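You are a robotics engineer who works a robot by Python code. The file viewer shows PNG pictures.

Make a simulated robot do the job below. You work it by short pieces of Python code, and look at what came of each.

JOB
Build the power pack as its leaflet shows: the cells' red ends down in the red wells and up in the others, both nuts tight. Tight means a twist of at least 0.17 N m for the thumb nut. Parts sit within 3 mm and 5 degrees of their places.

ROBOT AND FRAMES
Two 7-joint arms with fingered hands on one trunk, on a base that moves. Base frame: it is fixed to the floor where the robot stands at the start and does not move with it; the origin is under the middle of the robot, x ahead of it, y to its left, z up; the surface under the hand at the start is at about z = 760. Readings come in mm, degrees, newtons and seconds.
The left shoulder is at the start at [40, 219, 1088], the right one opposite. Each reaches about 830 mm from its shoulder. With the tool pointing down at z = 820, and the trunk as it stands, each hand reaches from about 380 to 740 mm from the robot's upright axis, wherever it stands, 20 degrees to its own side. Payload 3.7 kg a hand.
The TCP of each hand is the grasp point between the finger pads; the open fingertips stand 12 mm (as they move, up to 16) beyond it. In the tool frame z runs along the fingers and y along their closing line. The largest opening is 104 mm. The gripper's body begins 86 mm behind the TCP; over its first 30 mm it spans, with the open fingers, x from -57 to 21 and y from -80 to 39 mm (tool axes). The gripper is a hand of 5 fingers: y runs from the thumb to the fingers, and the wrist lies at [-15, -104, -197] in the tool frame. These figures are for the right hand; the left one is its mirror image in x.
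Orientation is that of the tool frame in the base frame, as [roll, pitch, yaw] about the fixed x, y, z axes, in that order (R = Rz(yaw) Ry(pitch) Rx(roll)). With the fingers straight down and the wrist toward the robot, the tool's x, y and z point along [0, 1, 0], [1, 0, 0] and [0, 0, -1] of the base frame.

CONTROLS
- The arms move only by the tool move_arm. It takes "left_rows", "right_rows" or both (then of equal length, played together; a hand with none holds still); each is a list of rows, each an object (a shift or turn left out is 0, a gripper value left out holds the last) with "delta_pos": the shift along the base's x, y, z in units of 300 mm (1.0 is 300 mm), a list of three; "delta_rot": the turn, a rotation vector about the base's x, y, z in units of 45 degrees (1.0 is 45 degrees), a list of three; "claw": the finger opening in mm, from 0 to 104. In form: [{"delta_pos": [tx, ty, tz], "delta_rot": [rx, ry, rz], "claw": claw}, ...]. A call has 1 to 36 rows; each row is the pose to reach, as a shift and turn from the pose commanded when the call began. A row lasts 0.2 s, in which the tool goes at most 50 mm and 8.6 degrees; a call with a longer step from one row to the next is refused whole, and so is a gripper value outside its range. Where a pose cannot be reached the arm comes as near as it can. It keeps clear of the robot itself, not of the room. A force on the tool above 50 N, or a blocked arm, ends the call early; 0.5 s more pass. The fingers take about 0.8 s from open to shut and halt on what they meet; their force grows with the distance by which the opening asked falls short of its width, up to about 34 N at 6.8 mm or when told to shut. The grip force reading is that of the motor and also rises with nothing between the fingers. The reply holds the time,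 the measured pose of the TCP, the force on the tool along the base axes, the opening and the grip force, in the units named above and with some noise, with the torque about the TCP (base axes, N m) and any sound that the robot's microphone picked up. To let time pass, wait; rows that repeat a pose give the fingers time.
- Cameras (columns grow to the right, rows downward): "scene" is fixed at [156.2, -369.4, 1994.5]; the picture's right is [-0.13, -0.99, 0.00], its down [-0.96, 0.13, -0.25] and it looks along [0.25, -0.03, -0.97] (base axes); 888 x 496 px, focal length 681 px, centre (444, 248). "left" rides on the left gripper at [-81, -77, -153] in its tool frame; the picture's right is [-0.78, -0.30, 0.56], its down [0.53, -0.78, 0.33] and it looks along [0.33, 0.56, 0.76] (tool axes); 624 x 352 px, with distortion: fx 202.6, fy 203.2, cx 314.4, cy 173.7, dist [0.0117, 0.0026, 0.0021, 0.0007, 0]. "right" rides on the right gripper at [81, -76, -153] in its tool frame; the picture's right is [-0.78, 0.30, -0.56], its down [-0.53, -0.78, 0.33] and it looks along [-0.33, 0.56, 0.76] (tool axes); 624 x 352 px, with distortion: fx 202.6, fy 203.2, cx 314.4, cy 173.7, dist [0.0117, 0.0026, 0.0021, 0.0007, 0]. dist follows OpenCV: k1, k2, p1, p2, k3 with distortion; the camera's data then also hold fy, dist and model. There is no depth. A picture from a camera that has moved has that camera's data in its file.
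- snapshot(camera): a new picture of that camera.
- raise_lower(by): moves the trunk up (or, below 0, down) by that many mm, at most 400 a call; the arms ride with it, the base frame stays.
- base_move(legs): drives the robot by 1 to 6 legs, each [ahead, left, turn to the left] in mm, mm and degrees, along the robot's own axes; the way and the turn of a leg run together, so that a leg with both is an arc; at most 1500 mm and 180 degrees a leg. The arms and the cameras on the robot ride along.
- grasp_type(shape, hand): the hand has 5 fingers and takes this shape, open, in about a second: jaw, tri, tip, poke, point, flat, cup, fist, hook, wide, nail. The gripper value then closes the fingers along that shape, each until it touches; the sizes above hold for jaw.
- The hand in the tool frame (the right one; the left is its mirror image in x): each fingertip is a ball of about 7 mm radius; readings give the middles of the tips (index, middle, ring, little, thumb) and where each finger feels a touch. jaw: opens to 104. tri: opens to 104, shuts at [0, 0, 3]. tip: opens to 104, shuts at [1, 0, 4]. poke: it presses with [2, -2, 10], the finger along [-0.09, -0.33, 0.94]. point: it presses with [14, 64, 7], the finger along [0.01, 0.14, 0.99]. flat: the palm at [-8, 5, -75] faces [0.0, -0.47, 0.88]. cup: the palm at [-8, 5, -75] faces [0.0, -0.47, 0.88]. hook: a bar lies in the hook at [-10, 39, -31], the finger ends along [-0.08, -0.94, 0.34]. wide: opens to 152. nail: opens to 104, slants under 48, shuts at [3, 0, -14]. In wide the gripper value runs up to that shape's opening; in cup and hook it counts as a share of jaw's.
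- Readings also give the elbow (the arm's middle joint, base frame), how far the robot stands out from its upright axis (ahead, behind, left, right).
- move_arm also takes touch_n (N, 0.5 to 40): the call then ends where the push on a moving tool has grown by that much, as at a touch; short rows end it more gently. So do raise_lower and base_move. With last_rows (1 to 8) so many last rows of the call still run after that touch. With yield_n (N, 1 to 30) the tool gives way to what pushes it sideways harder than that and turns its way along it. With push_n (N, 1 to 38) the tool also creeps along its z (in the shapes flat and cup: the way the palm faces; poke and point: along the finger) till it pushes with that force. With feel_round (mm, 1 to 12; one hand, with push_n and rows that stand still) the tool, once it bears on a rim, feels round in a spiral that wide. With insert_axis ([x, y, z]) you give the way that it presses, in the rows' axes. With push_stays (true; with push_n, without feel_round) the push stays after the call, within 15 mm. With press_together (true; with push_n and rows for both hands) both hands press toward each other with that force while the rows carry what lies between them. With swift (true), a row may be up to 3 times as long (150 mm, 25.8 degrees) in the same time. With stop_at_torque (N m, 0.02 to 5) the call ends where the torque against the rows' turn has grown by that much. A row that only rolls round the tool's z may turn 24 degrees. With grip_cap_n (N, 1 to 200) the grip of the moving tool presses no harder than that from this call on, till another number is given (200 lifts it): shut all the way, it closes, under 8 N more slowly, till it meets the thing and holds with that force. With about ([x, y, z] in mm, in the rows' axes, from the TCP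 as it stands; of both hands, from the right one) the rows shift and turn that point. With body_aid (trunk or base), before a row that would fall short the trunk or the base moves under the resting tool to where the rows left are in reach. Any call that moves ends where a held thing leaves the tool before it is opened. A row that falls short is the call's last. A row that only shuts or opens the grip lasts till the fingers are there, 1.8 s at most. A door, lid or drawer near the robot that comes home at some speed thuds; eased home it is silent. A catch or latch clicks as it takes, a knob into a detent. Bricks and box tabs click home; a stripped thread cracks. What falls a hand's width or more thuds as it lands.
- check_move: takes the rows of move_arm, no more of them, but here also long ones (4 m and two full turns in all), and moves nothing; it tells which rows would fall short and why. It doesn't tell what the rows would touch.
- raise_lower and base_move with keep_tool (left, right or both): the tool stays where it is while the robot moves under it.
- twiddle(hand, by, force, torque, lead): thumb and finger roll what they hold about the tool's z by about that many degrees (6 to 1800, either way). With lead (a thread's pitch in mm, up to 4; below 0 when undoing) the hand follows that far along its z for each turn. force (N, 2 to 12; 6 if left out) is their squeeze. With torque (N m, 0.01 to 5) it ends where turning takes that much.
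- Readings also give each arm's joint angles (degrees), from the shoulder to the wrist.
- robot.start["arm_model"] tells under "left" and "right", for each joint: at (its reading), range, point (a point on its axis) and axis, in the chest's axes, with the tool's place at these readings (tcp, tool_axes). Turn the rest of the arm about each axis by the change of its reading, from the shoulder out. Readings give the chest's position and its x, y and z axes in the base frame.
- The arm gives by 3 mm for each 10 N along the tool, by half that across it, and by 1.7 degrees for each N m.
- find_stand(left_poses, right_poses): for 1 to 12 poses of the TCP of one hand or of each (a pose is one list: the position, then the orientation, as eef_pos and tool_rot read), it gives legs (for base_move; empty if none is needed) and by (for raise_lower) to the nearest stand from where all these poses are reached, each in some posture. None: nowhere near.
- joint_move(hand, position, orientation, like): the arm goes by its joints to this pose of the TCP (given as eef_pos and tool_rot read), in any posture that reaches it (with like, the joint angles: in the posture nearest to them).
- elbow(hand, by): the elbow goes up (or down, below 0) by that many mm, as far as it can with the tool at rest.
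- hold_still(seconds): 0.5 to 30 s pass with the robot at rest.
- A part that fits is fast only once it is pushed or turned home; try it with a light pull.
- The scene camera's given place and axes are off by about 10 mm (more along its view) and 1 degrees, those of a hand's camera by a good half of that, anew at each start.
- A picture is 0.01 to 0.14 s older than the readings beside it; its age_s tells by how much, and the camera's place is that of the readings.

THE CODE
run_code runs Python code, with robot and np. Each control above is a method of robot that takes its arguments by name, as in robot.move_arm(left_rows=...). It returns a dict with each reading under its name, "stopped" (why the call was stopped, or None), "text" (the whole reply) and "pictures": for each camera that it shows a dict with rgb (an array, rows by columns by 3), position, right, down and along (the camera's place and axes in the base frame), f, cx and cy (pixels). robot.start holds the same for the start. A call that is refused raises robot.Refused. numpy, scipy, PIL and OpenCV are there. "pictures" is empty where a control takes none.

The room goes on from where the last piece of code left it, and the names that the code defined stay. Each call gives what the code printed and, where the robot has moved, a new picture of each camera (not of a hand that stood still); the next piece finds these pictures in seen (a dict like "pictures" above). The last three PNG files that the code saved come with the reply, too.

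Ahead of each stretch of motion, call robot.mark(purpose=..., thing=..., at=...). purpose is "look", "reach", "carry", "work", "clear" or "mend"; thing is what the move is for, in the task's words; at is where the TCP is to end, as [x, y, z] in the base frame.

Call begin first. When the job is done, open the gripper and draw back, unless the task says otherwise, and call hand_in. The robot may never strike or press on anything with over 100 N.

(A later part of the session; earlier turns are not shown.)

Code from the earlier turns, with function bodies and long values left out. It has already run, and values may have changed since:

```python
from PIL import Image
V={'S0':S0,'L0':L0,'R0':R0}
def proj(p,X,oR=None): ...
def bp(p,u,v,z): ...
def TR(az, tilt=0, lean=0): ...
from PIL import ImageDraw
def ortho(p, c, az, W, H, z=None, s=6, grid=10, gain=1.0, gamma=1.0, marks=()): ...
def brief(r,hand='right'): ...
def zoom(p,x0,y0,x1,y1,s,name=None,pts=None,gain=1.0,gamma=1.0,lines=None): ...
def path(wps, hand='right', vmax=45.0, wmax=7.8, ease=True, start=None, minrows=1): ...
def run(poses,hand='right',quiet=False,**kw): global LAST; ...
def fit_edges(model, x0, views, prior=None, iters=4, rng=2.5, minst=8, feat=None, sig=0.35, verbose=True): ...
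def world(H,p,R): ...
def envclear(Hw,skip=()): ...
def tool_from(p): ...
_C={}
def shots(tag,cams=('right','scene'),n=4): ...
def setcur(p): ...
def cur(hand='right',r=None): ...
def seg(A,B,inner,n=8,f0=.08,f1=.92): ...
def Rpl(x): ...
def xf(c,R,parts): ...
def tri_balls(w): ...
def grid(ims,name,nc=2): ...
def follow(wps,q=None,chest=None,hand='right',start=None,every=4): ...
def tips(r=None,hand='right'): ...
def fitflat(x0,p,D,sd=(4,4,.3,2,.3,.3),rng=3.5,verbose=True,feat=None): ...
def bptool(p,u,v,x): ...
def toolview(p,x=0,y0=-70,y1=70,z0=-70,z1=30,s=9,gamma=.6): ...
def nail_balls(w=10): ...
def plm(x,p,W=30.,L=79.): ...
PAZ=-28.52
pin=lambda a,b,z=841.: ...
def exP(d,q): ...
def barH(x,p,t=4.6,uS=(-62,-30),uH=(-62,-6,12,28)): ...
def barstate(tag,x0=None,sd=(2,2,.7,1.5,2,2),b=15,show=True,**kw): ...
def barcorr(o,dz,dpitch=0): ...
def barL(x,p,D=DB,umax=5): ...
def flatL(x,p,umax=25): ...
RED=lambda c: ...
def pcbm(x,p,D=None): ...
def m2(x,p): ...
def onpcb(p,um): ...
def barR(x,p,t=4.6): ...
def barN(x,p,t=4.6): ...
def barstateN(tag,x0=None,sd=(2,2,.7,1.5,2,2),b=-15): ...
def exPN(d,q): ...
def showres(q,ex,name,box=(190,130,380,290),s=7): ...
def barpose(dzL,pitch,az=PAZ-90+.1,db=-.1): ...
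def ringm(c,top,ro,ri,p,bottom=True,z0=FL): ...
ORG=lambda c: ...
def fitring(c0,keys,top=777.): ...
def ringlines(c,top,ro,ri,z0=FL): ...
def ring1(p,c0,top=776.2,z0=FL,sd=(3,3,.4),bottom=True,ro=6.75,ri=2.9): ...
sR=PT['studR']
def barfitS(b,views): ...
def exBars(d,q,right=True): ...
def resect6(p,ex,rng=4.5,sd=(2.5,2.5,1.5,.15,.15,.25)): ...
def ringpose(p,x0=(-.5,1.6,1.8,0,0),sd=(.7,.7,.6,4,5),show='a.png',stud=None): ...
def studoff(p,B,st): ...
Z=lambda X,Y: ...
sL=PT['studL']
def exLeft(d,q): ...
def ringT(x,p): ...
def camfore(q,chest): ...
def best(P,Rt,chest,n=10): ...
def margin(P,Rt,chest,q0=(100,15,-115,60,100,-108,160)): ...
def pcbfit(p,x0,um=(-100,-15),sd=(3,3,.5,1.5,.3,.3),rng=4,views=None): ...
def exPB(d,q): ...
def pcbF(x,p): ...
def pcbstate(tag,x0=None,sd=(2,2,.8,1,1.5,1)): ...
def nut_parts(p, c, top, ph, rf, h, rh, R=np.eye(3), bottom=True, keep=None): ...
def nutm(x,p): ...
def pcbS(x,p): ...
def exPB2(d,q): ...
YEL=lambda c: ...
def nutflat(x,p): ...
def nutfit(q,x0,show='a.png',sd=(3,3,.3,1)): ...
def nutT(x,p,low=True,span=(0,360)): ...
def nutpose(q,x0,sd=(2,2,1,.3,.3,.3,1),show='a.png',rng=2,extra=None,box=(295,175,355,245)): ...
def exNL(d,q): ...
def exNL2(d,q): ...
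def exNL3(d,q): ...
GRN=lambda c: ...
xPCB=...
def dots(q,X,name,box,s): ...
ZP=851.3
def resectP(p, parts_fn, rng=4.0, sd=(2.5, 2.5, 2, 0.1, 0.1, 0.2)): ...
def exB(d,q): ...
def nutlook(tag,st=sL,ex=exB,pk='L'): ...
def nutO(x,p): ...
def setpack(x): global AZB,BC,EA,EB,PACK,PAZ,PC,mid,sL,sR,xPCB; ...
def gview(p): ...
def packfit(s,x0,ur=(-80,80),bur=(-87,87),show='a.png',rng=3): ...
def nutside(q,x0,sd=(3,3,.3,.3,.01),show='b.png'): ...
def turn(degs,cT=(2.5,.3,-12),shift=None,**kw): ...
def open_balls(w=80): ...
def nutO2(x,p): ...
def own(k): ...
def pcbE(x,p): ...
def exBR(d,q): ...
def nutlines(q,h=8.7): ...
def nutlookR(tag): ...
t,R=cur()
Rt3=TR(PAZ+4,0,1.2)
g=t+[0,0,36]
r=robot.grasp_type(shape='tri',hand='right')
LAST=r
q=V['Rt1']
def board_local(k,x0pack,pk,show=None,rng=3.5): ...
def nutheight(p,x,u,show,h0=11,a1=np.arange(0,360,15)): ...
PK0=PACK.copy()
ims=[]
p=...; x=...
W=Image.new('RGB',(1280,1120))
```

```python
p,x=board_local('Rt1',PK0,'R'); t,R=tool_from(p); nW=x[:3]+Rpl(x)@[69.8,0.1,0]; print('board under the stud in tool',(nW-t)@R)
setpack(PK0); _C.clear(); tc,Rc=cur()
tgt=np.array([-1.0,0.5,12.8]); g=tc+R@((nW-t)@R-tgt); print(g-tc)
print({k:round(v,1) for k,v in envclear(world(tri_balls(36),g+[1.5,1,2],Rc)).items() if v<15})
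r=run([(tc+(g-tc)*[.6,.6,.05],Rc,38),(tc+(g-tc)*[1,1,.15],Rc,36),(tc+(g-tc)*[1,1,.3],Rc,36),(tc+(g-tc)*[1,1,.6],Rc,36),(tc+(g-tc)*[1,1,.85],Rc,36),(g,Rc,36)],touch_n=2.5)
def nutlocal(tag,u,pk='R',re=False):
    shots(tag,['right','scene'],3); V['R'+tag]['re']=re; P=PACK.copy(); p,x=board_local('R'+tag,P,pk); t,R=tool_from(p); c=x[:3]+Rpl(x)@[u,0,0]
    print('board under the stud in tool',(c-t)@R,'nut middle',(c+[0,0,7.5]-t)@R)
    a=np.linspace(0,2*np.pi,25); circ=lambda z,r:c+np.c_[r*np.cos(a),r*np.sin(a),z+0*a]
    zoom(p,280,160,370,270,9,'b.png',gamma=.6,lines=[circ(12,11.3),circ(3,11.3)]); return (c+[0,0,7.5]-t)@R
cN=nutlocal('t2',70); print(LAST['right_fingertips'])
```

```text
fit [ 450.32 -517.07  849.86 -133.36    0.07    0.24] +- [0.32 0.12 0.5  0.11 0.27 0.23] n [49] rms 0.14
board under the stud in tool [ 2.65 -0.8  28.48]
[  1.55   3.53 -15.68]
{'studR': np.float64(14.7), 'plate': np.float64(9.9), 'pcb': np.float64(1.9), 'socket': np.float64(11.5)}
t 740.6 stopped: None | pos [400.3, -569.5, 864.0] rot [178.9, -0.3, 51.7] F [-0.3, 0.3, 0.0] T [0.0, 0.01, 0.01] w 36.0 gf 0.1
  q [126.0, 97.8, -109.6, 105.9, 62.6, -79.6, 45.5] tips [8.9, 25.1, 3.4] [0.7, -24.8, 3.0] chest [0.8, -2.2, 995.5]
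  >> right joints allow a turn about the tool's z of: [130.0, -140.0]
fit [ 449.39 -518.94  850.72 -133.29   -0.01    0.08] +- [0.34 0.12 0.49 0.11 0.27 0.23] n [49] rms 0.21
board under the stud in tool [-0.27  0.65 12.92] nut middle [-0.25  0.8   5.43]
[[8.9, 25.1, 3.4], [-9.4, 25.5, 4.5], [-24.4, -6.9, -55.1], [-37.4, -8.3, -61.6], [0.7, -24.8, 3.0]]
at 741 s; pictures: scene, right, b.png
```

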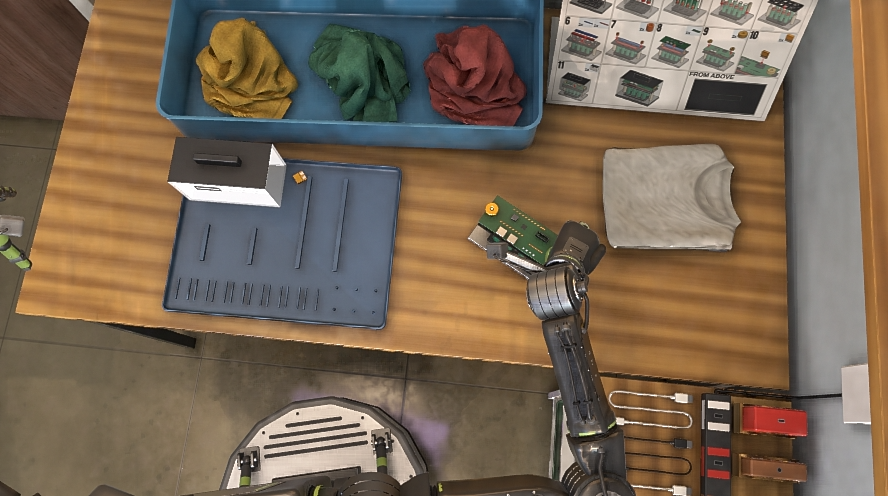

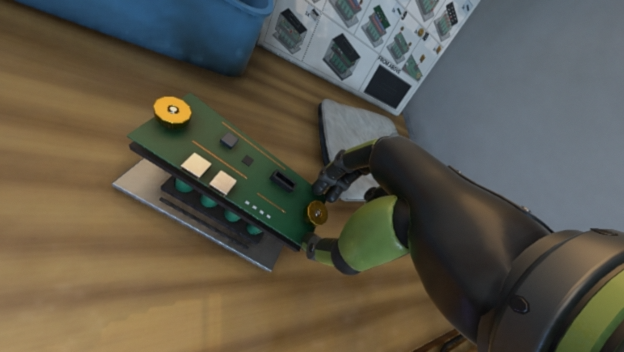

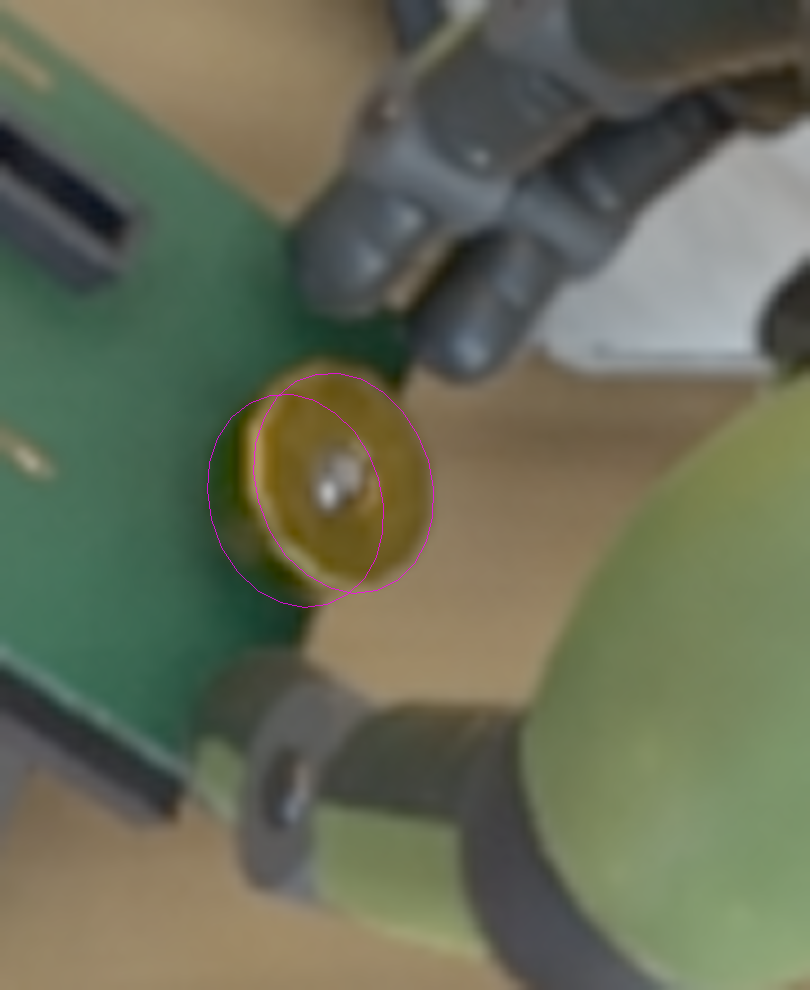

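```python
t,R=cur(); robot.mark(purpose='work',thing='thumb nut',at=[float(v) for v in t])
r=run([(t+R@[.5,0,.6],R,30)],quiet=True)
t,R=cur(); r=run([(t,R,0)],grip_cap_n=22)
T0=LAST['right_ft_torque'][2]
r=turn(list(np.arange(2,31,2.)),cT=(0.5,0,4),stop_at_torque=float(np.clip(0.24-T0,.1,.36)))
cN=nutlocal('t3',70); print(LAST['right_fingertips'])
```

```text
t 742.8 stopped: None | pos [399.8, -568.8, 863.7] rot [178.8, -0.2, 51.8] F [-0.8, -1.6, 3.2] T [-0.06, 0.03, 0.01] w 2.8 gf 0.4
  q [126.0, 97.8, -109.5, 106.0, 62.6, -79.7, 45.7] tips [10.1, 12.1, 4.9] [-0.1, -13.1, 4.4] chest [0.7, -2.1, 995.5]
  >> left_mean force: [0.02, -0.04, 0.02]
  >> right_mean force: [0.17, -0.86, 1.67]
  >> right_touch: [[8.6, 10.3, 5.3], [-7.7, 7.8, 6.0], -, -, [0.7, -8.8, 3.6]]
  >> right joints allow a turn about the tool's z of: [130.0, -140.0]
t 746.9 stopped: stopped in row 13 (right hand): the held thing left the tool; the commanded pose is now the measured one | pos [400.1, -561.9, 863.9] rot [178.8, -0.3, 29.1] F [-1.2, 2.8, 0.9] T [0.02, -0.01, 0.03] w 0.0 gf 22.0
  q [122.3, 91.1, -109.5, 106.9, 56.3, -91.7, 72.5] tips [6.3, 0.0, 0.8] [-1.2, 7.3, -2.0] chest [-0.0, 0.9, 994.2]
  >> right_touch: [-, -, -, -, [-1.9, 4.1, -0.2]]
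  >> right joints allow a turn about the tool's z of: [110.0, -160.0]
  >> stopped in row 13 (right hand): the held thing left the tool; the commanded pose is now the measured one
fit [ 450.3  -515.44  849.32 -133.18   -0.01    0.06] +- [2.75 2.92 0.74 0.27 0.3  0.3 ] n [22] rms 0.46
board under the stud in tool [-0.57  2.94 14.05] nut middle [-0.54  3.08  6.55]
[[6.3, 0.0, 0.8], [-9.7, -7.8, -3.2], [-24.2, -3.1, -65.7], [-36.0, -5.4, -69.5], [-1.2, 7.3, -2.0]]
at 747 s; pictures: scene, right, b.png
```

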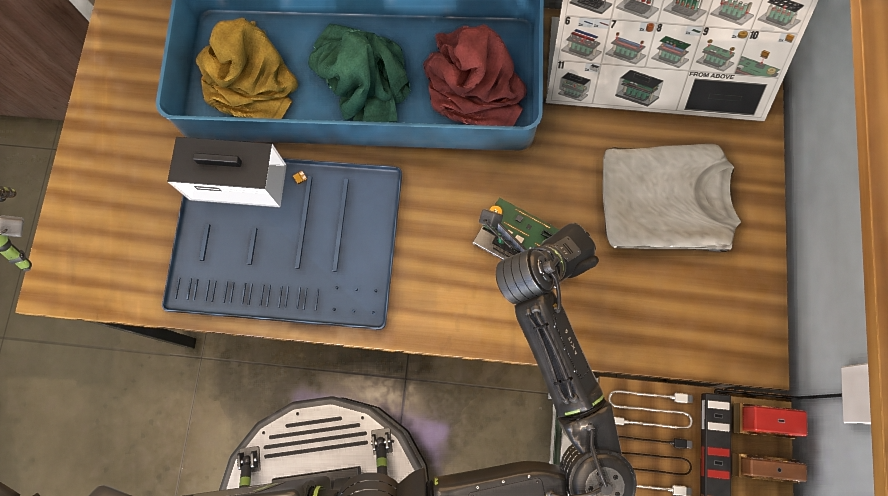

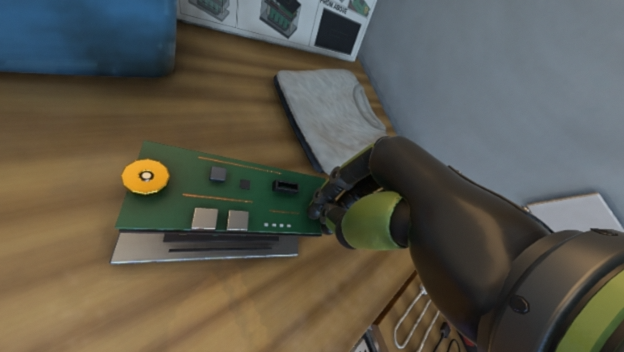

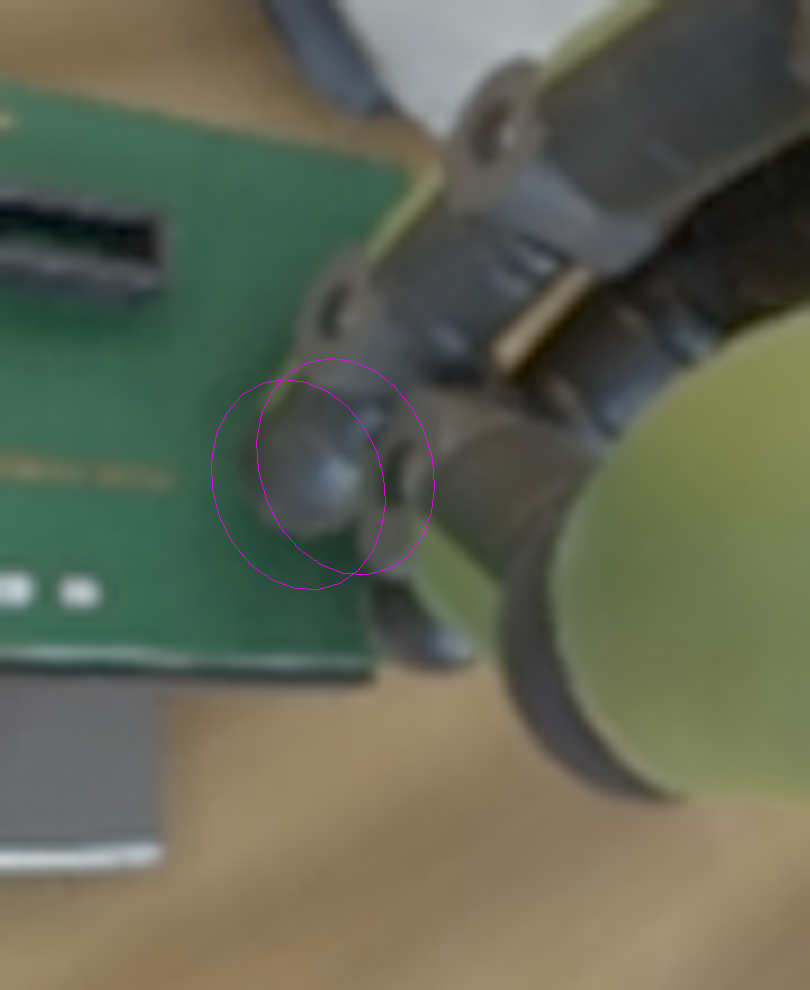

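```python
zoom(V['St3'],450,190,600,305,7,'c.png',gamma=.7)
q=V['Rt3']; q.pop('dv',None); q['rt']=tool_from(q); t,R=q['rt']
cs=[bp(q,*uv,849.8) for uv in ((144.5,142),(116.5,227.5))]; nr=bp(q,321,234.5,849.8); print(cs,nr)
az=np.degrees(np.arctan2(*(nr-cs[1])[[1,0]])); c0=(cs[0]+cs[1])/2+79*np.array([np.cos(np.radians(az)),np.sin(np.radians(az)),0]); print(az,c0)
def board_from(p,x0,rng=4,sd=(4,4,2,2,.3,.3)):
    g=gview(p); x0=np.array(x0,float); return fit_edges(pcbE,x0,[g],lambda x:(x-x0)/np.array(sd),iters=9,rng=rng,minst=5)
x=board_from(q,np.r_[c0,az,0,0]); c=x[:3]+Rpl(x)@[70,0,0]; print('stud foot in tool',(c-t)@R)
a=np.linspace(0,2*np.pi,25); circ=lambda z,r:c+np.c_[r*np.cos(a),r*np.sin(a),z+0*a]
zoom(q,280,160,370,270,9,'b.png',gamma=.5,lines=[circ(12,11.3),circ(3,11.3)]); dots(q,pcbE(x,q)[0],'a.png',(100,120,360,280),4)
```

```text
[array([ 517.95, -483.18,  849.8 ]), array([ 472.28, -447.77,  849.8 ])] [ 381.13 -562.31  849.8 ]
-128.51572657971934 [ 445.92 -527.29  849.8 ]
fit [ 447.59 -527.32  849.51 -128.09    0.01   -0.01] +- [0.12 0.07 0.36 0.08 0.29 0.22] n [49] rms 0.16
stud foot in tool [-6.58 17.84 14.  ]
at 747 s; pictures: c.png, b.png, a.png
```

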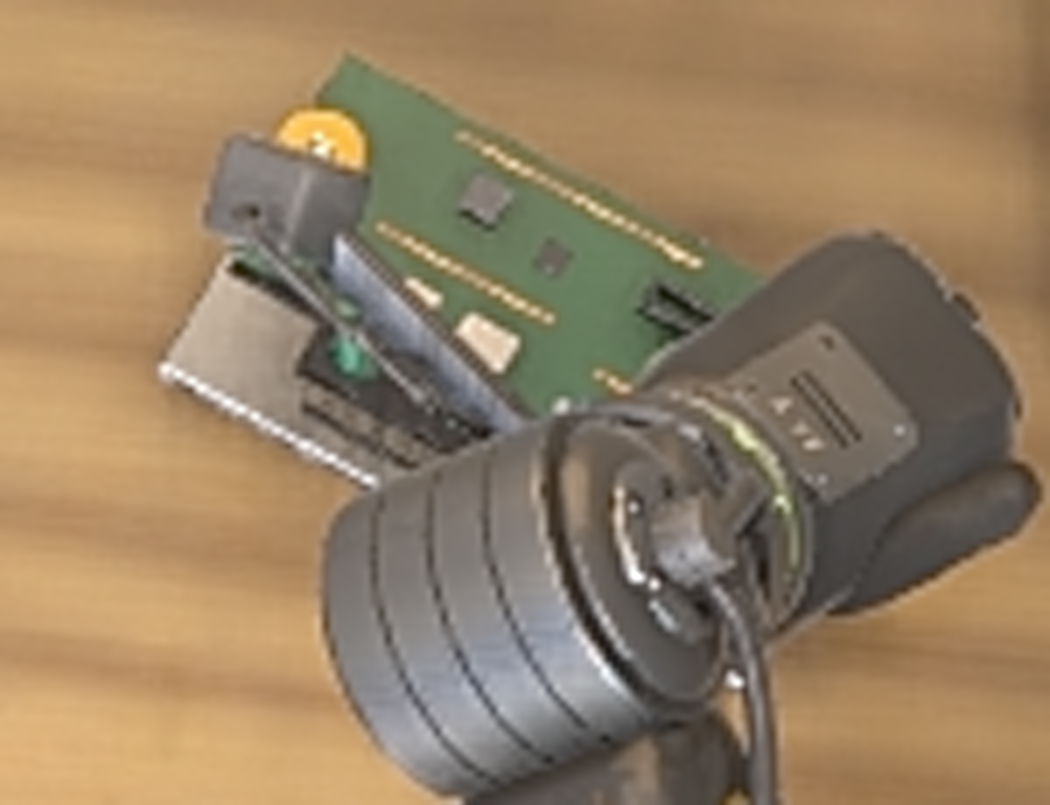

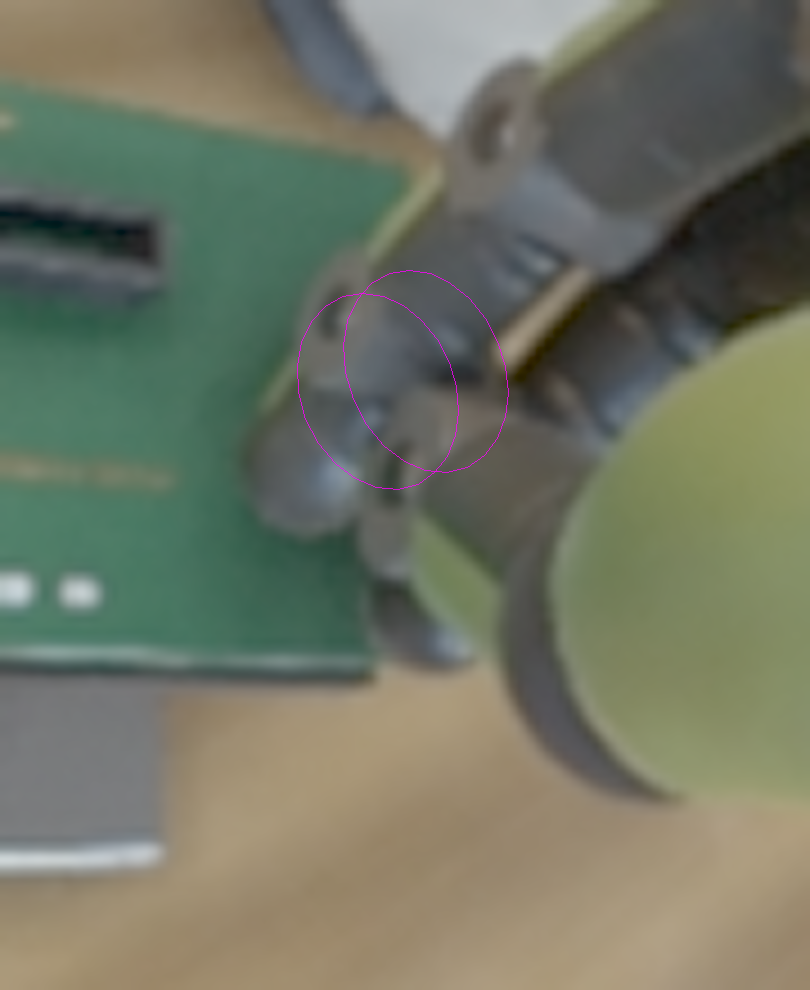

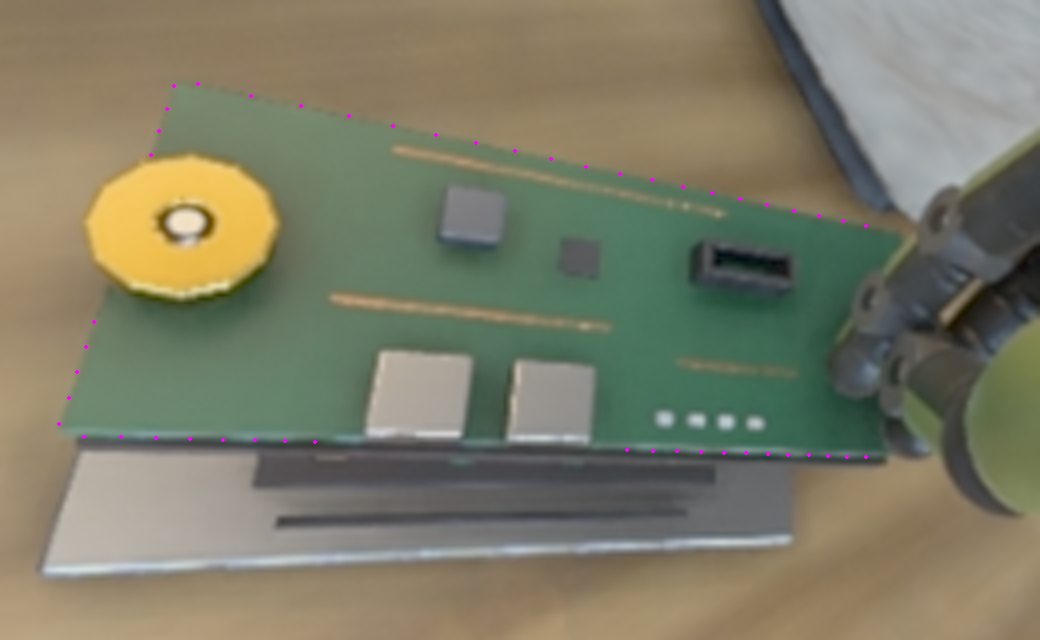

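```python
_C.clear(); t,R=cur(); PAZn=x[3]+90; Rn=TR(PAZn+12); g=np.r_[c[:2],880]+(t-tool_from(q)[0])*[1,1,0]-Rn@[2.7,-.7,0]
robot.mark(purpose='mend',thing='thumb nut',at=[float(v) for v in np.r_[g[:2],845]])
r=run([(t+[0,0,7],R,6),(t+[0,0,16],R,14)]+path([(g,Rn,44)],start=(t+[0,0,16],R),vmax=12),grip_cap_n=5)
r=robot.grasp_type(shape='nail',hand='right'); LAST=r; brief(r); handballs=nail_balls
shots('t4',['right','scene'],5); q=V['Rt4']; q['pk']='R'; q['re']=False; q['rt']=tool_from(q)
print(packfit(V['St4'],[18,-17,-9.6],ur=(-80,20),bur=(-88,-40),rng=4))
x4=board_from(q,x); dots(q,pcbE(x4,q)[0],'b.png',(100,80,340,300),5)
```

```text
t 749.0 stopped: None | pos [403.1, -585.4, 880.4] rot [179.7, 0.0, 63.9] F [0.2, -0.4, -0.6] T [-0.01, 0.0, 0.0] w 44.3 gf 0.0
  q [122.7, 97.2, -103.1, 97.8, 72.1, -76.0, 26.1] tips [9.3, 29.0, 4.9] [-0.1, -29.6, 2.4] chest [0.1, -1.0, 994.8]
  >> right joints allow a turn about the tool's z of: [130.0, -110.0]
t 749.9 stopped: None | pos [402.8, -587.2, 880.8] rot [179.7, 0.0, 63.9] F [0.5, -0.6, -0.5] T [0.0, 0.01, 0.0] w 94.3 gf 0.1
  q [122.7, 97.1, -103.1, 97.6, 72.2, -76.1, 26.0] tips [0.9, 54.3, 3.3] [-0.5, -58.4, 2.7] chest [0.1, -1.0, 994.8]
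fit [ 20.11 -16.8   -8.71] +- [0.23 0.2  0.26] n [13, 31] rms 0.35
[ 20.11 -16.8   -8.71]
fit [ 449.26 -526.61  850.84 -127.92    0.14    0.23] +- [0.36 0.16 0.52 0.12 0.27 0.24] n [49] rms 0.16
at 755 s; pictures: scene, right, a.png, b.png
```

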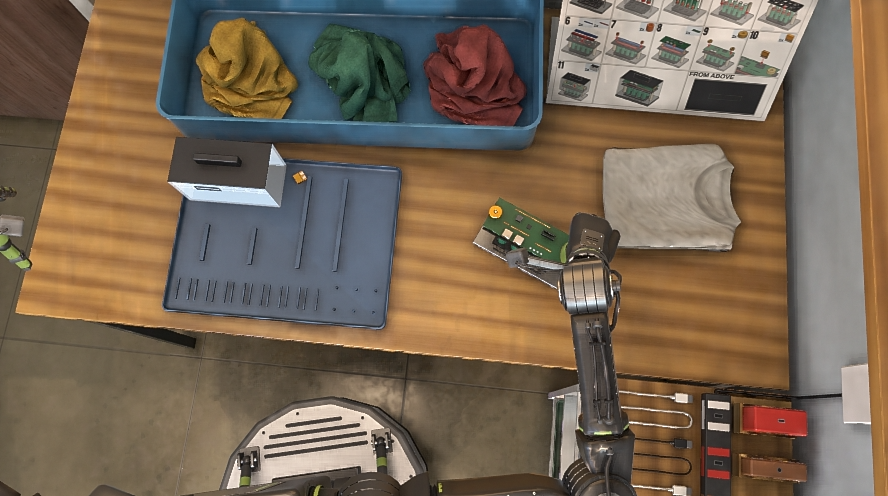

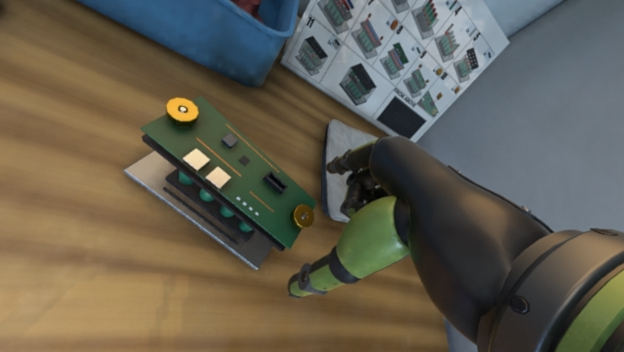

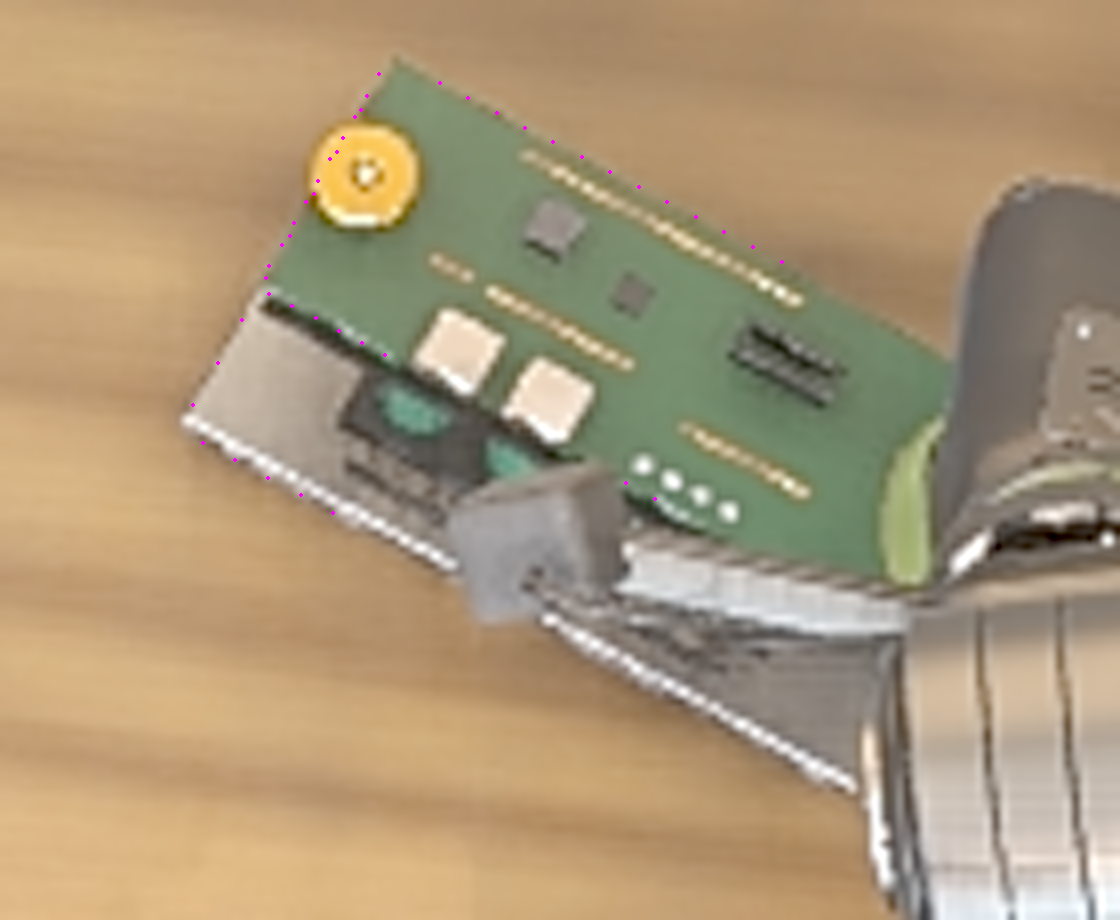

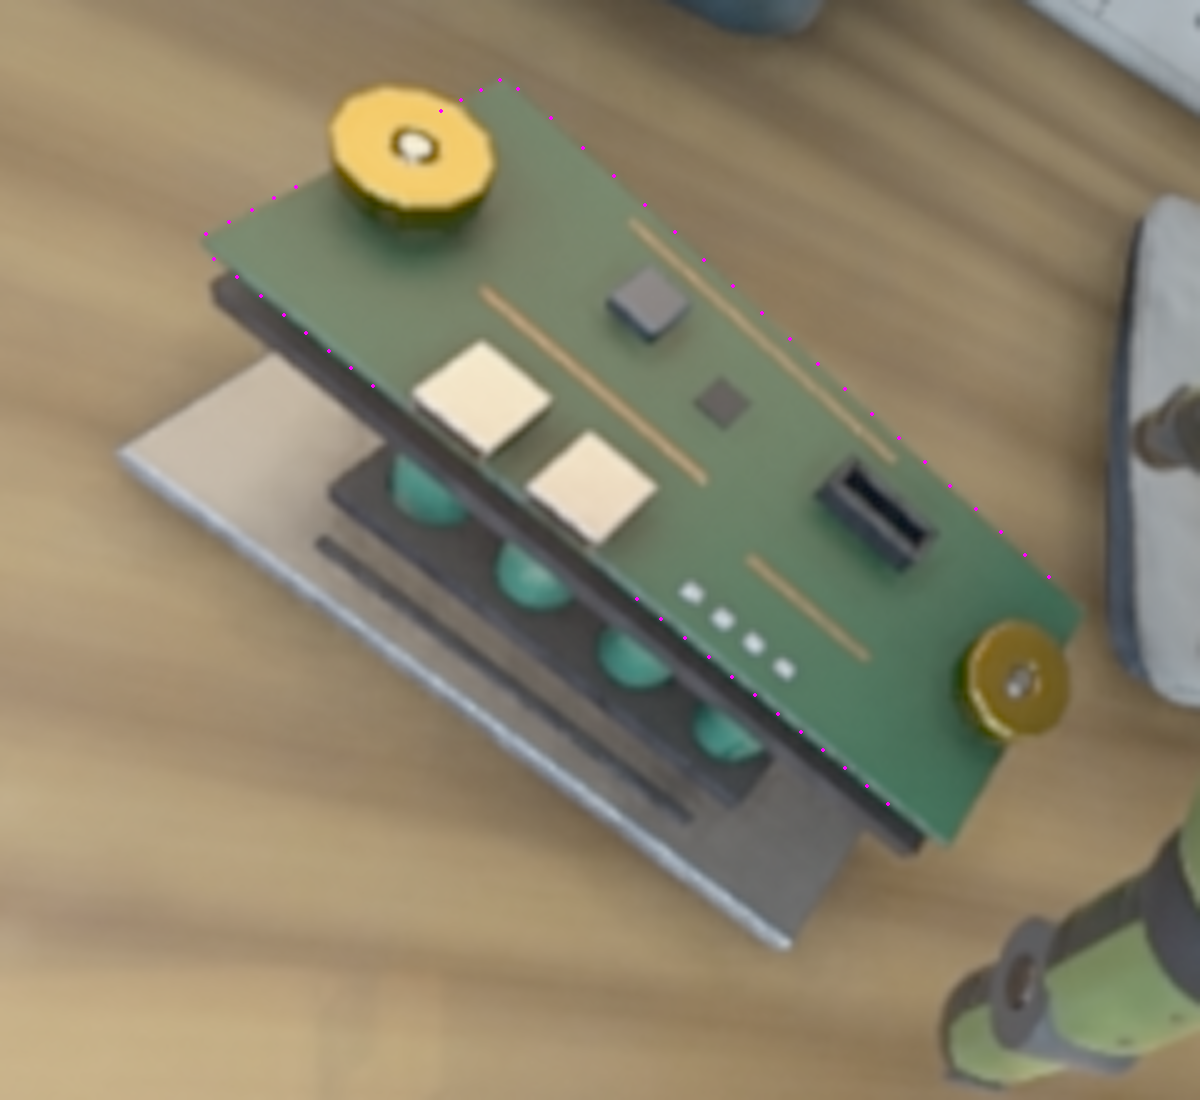

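```python
from scipy.ndimage import map_coordinates
def facet(p,x,u,angs=(0,360),h=12.0,show=False):
    R=Rpl(np.r_[x[:4],0,0]); c=x[:3]+R@[u,0,h]; f=p['f32']; F=f[...,0]+.3*f[...,1]-1.3*f[...,2]; G=f.mean(2)
    th=np.radians(np.arange(angs[0],angs[1],2.5)); rr=np.arange(8.5,14.5,.1); out=[]
    d=np.zeros(2)
    for it in range(3):
        X=c+R@np.r_[d,0]+(np.stack([np.outer(np.cos(th),rr),np.outer(np.sin(th),rr),np.zeros((len(th),len(rr)))],-1))@R.T
        uv=proj(p,X.reshape(-1,3)); S=map_coordinates(F,[uv[:,1],uv[:,0]],order=3).reshape(len(th),len(rr)); Sg=map_coordinates(G,[uv[:,1],uv[:,0]],order=3).reshape(len(th),len(rr))
        g=np.clip(-np.gradient(S+Sg,axis=1),0,None)**3; re=(g*rr).sum(1)/(g.sum(1)+1e-9)
        A=np.c_[np.ones_like(th),np.cos(th),np.sin(th),np.cos(2*th),np.sin(2*th),np.cos(3*th),np.sin(3*th),np.cos(12*th),np.sin(12*th)]
        if angs[1]-angs[0]<300: A=A[:,[0,1,2,3,4,7,8]]
        k=np.linalg.lstsq(A,re,rcond=None)[0]
        if angs[1]-angs[0]>=300: d=d+k[1:3]
        else: break
    res=re-A@k; amp=np.hypot(*k[-2:]); ph=np.degrees(np.arctan2(k[-1],k[-2]))/12%30
    return round(ph,1),round(amp,3),round(res.std(),3),d.round(1)
BX={}
for k,pk0 in (('Rm7',[18.2,-7.05,-14.55]),('Rm12',[18.2,-7.05,-14.55]),('Rm13',[20.9,-7.1,-14.2]),('Rt1',[20.9,-7.1,-14.2]),('Rt2',[20.9,-7.1,-14.2])):
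    P=PACK.copy(); p,xx=board_local(k,pk0,'R'); setpack(P); BX[k]=xx
BX['Rt3']=x; BX['Rt4']=x4
for k,xx in BX.items(): print(k,'L',facet(V[k],xx,-70),'R',facet(V[k],xx,70) if k in('Rm13','Rt1','Rt2','Rt4') else '')
ims=[]
for k in ('Rt1','Rt2','Rt4'):
    xx=BX[k]; ims.append(ortho(V[k],xx[:3]+Rpl(xx)@[70,0,12],xx[3]+90,32,32,s=16,grid=0,gamma=.6))
for k,pk in (('Rn13',[9.2,-1.7,-7.8]),('Rn14',[9.2,-1.7,-7.8]),('Rn17',[9,-1.4,-7.5]),('Rn20',[18.2,-7,-14.6])):
    p=V[k]; p.pop('dv',None); p['rt']=tool_from(p); P=PACK.copy(); setpack(pk); x0=xPCB.copy(); setpack(P); x0[2]=850; x0[4:]=0
    g=gview(p); mdl=lambda y,q:xf(np.array(y[:3]),Rpl(y),[seg([-79,30,0],[79,30,0],[0,-4,0],20,.02,.98),seg([-79,14,-1],[-79,30,-1],[4,0,0],4),seg([79,5,0],[79,30,0],[-4,0,0],4),seg([-79,-30,0],[-62,-30,0],[0,4,0],3)])
    x0[:2]+=[-4.5,2]; xx=fit_edges(mdl,x0,[g],lambda y:(y-x0)/np.array([4,4,2,1,.3,.3]),iters=10,rng=5,minst=5); BX[k]=xx
    print(k,facet(p,xx,-70)); ims.append(ortho(p,xx[:3]+Rpl(xx)@[-70,0,12],xx[3]+90,32,32,s=16,grid=0,gamma=.6))
xx=BX['Rt3']; ims.append(ortho(V['Rt3'],xx[:3]+Rpl(xx)@[-70,0,12],xx[3]+90,32,32,s=16,grid=0,gamma=.6))
W=Image.new('RGB',(512*4,1024))
for i,im in enumerate(ims): W.paste(im,((i%4)*512,(i//4)*512))
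W.save('a.png')
```

```text
fit [ 447.59 -517.78  849.17 -133.02    0.18    0.17] +- [0.12 0.11 0.14 0.09 0.18 0.21] n [59] rms 0.12
fit [ 448.03 -518.01  849.84 -132.81    0.05    0.12] +- [0.27 0.11 0.38 0.09 0.25 0.21] n [48] rms 0.14
fit [ 449.22 -517.04  848.32 -133.27   -0.06    0.15] +- [0.28 0.11 0.39 0.1  0.25 0.2 ] n [48] rms 0.16
fit [ 450.31 -517.07  849.87 -133.36    0.07    0.24] +- [0.32 0.12 0.5  0.11 0.27 0.23] n [49] rms 0.14
fit [ 449.39 -518.94  850.72 -133.28   -0.01    0.08] +- [0.34 0.12 0.49 0.11 0.27 0.23] n [49] rms 0.21
Rm7 L (np.float64(24.5), np.float64(0.138), np.float64(0.089), array([-0.6, -0.4])) R 
Rm12 L (np.float64(26.5), np.float64(0.119), np.float64(0.076), array([-0.4, -0.4])) R 
Rm13 L (np.float64(6.4), np.float64(0.137), np.float64(0.057), array([-0.7, -0.1])) R (np.float64(4.0), np.float64(0.086), np.float64(0.808), array([-2. , -0.4]))
Rt1 L (np.float64(6.2), np.float64(0.144), np.float64(0.058), array([-0.6, -0. ])) R (np.float64(6.9), np.float64(0.099), np.float64(0.435), array([-2.2, -0.1]))
Rt2 L (np.float64(6.5), np.float64(0.153), np.float64(0.061), array([-0.6, -0.2])) R (np.float64(13.7), np.float64(0.143), np.float64(0.595), array([-2.3,  0. ]))
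Rt3 L (np.float64(9.2), np.float64(0.138), np.float64(0.064), array([-0.5, -0.2])) R 
Rt4 L (np.float64(9.2), np.float64(0.114), np.float64(0.068), array([-0.4, -0.1])) R (np.float64(26.6), np.float64(0.043), np.float64(0.458), array([-2.3, -0.3]))
fit [ 437.39 -509.28  849.78 -125.51    0.02   -0.1 ] +- [0.3  0.33 0.41 0.11 0.29 0.16] n [31] rms 0.08
Rn13 (np.float64(21.5), np.float64(0.1), np.float64(0.484), array([-1.5, -0.8]))
fit [ 437.13 -509.87  849.8  -125.53    0.02   -0.08] +- [0.35 0.37 0.42 0.12 0.29 0.15] n [31] rms 0.11
Rn14 (np.float64(21.0), np.float64(0.076), np.float64(0.144), array([-1.2, -0.8]))
fit [ 437.43 -510.03  850.18 -125.53   -0.01    0.03] +- [0.43 0.24 0.45 0.14 0.27 0.18] n [31] rms 0.11
Rn17 (np.float64(18.0), np.float64(0.523), np.float64(1.462), array([-0. , -0.8]))
fit [ 445.5  -513.61  851.01 -131.07   -0.1     0.41] +- [0.49 0.31 0.58 0.19 0.29 0.21] n [27] rms 0.4
Rn20 (np.float64(20.1), np.float64(0.525), np.float64(2.479), array([ 2.3, -0.4]))
at 755 s; pictures: none, as the robot has not moved
```

```python
ims=[]
for k in ('Rn14','Rm7','Rm12','Rm13','Rt2','Rt3'):
    xx=BX[k]; im=ortho(V[k],xx[:3]+Rpl(xx)@[-70,0,12],xx[3]+90,32,32,s=14,grid=0,gamma=.7); ImageDraw.Draw(im).text((5,5),k); ims.append(im)
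for k in ('Rm13','Rt1','Rt2','Rt4'):
    xx=BX[k]; im=ortho(V[k],xx[:3]+Rpl(xx)@[70,0,12],xx[3]+90,32,32,s=14,grid=0,gamma=.6); ImageDraw.Draw(im).text((5,5),k+' R'); ims.append(im)
W=Image.new('RGB',(448*4,448*3))
for i,im in enumerate(ims): W.paste(im,((i%4)*448,(i//4)*448))
W.save('nuts.png')
```

```text
at 755 s; pictures: nuts.png
```

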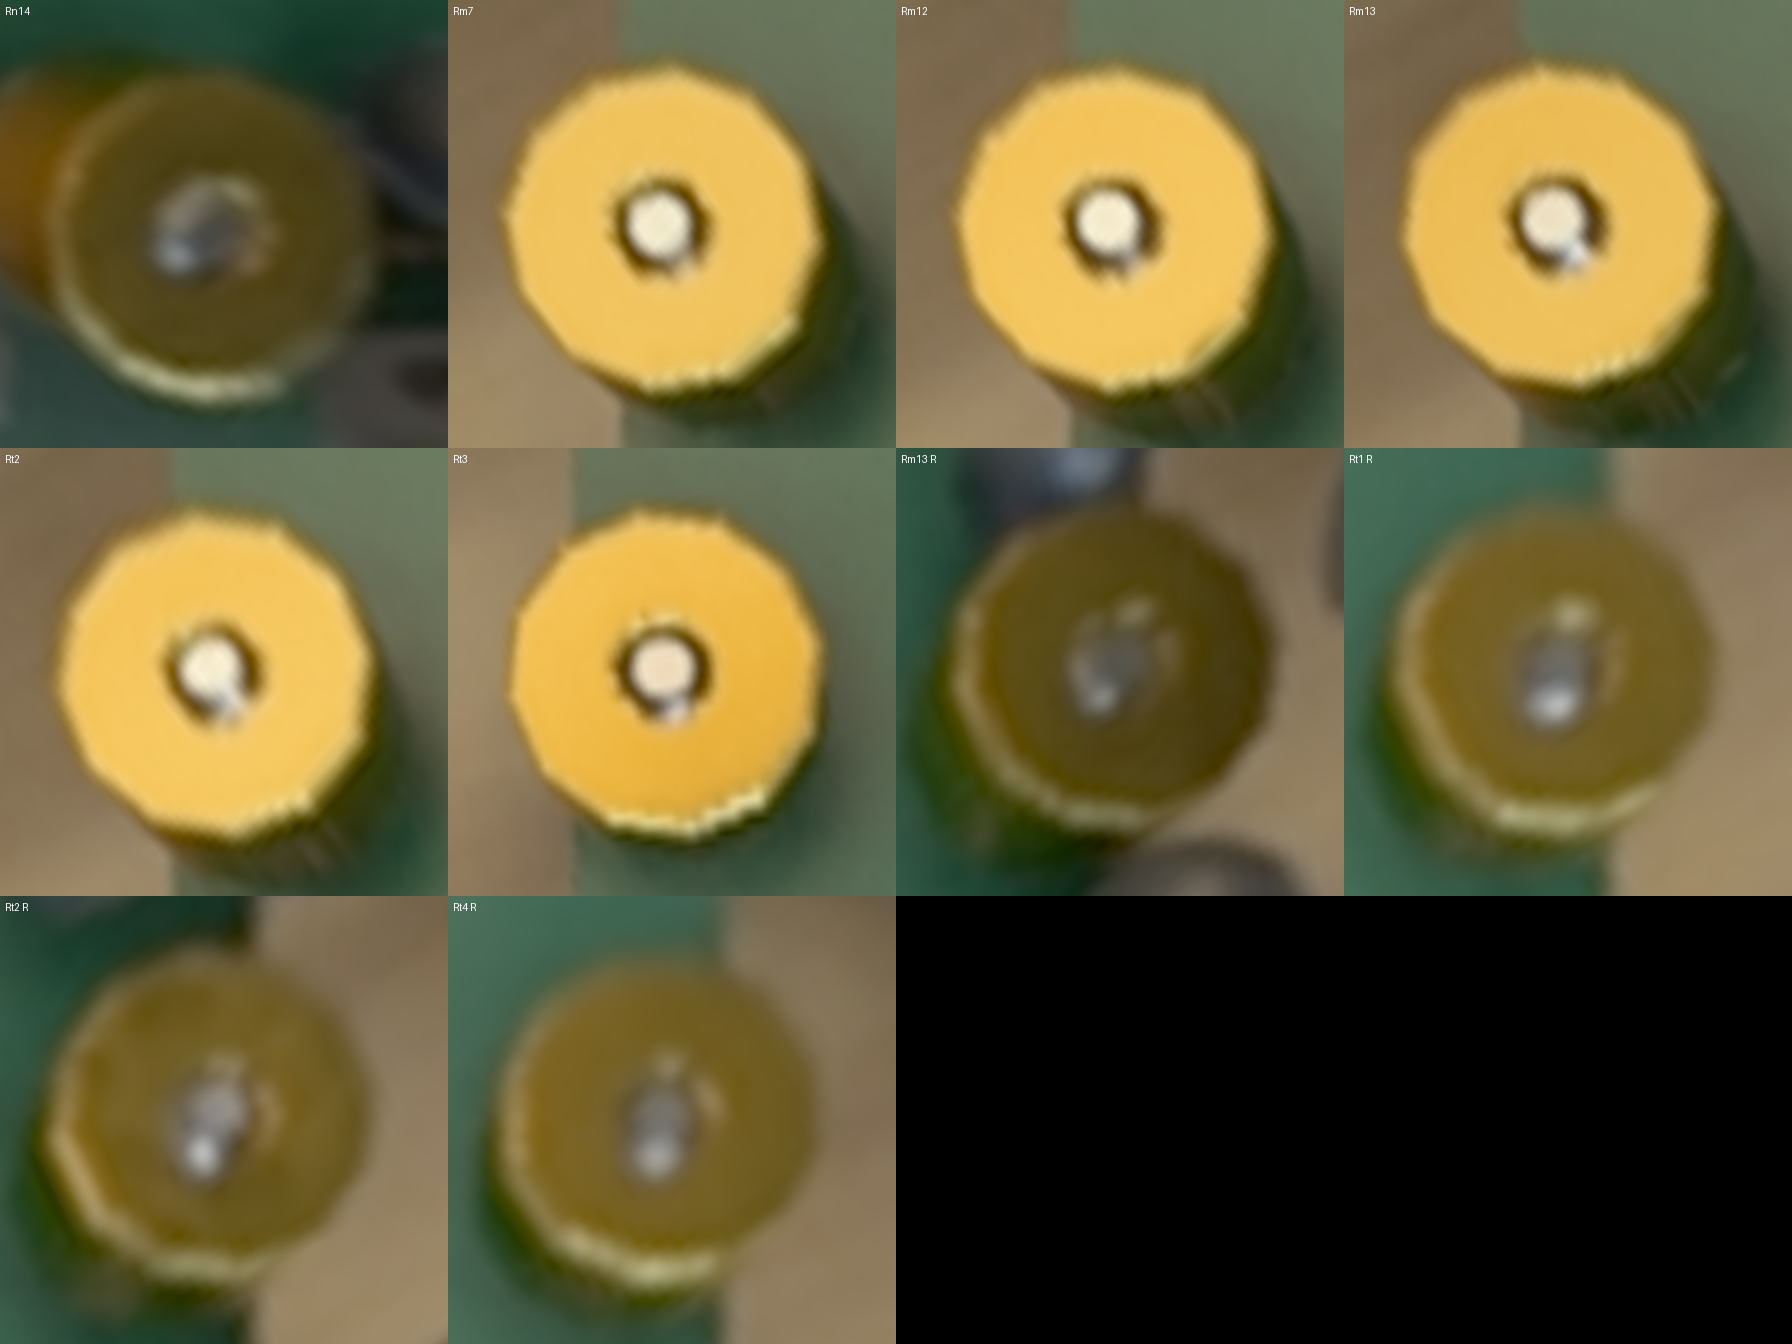

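```python
q=V['Rt4']; t,R=tool_from(q); c=x4[:3]+Rpl(x4)@[69.2,0.2,0]; ft=(c-t)@R; print(ft)
_C.clear(); tc,Rc=cur(); g=tc+R@(ft-[2.6,-1.0,-5.6]); print(g-tc)
robot.mark(purpose='reach',thing='thumb nut',at=[float(v) for v in g])
d=g-tc
r=run([(tc+d*[.6,.6,.02],Rc,36),(tc+d*[1,1,.1],Rc,33),(tc+d*[1,1,.2],Rc,33),(tc+d*[1,1,.45],Rc,33),(tc+d*[1,1,.7],Rc,33),(tc+d*[1,1,.9],Rc,33),(g,Rc,33)],touch_n=3)
def nutnow(tag,xprev,u,v=0,model=None):
    shots(tag,['right','scene'],4); p=V['R'+tag]; p['pk']='R'; p['re']=False; p['rt']=tool_from(p); t,R=p['rt']
    x=board_from(p,xprev) if model is None else fit_edges(model,xprev,[gview(p)],lambda y:(y-np.array(xprev))/np.array([4,4,2,1,.3,.3]),iters=10,rng=5,minst=5)
    BX['R'+tag]=x; c=x[:3]+Rpl(x)@[u,v,0]; print('stud foot in tool',(c-t)@R,'nut middle',(c+[0,0,8]-t)@R)
    a=np.linspace(0,2*np.pi,25); circ=lambda z,r:c+np.c_[r*np.cos(a),r*np.sin(a),z+0*a]
    zoom(p,295,175,360,245,13,'b.png',gamma=.6,lines=[circ(12,11.3),circ(12,3),circ(3,11.3)]); return x,(c+[0,0,8]-t)@R
x5,cN=nutnow('t5',x4,69.2,.2); print(facet(V['Rt5'],x5,-70))
```

```text
[ 4.59 -0.55 30.06]
[  1.5    1.55 -35.65]
t 760.1 stopped: None | pos [405.3, -584.5, 845.8] rot [179.7, 0.0, 63.9] F [-0.2, -0.4, 0.3] T [0.0, -0.02, -0.05] w 33.9 gf 0.0
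  q [119.0, 98.6, -106.0, 99.3, 70.7, -70.0, 28.3] tips [1.3, 24.3, -14.2] [1.0, -25.1, -14.4] chest [0.2, -1.1, 994.8]
  >> right joints allow a turn about the tool's z of: [150.0, -120.0]
fit [ 449.03 -527.87  849.92 -127.88    0.18    0.29] +- [0.38 0.16 0.45 0.12 0.25 0.22] n [47] rms 0.14
stud foot in tool [ 1.8  -0.51 -5.2 ] nut middle [  1.8   -0.46 -13.2 ]
(np.float64(8.7), np.float64(0.125), np.float64(0.056), array([-0.6, -0. ]))
at 760 s; pictures: scene, right, b.png
```

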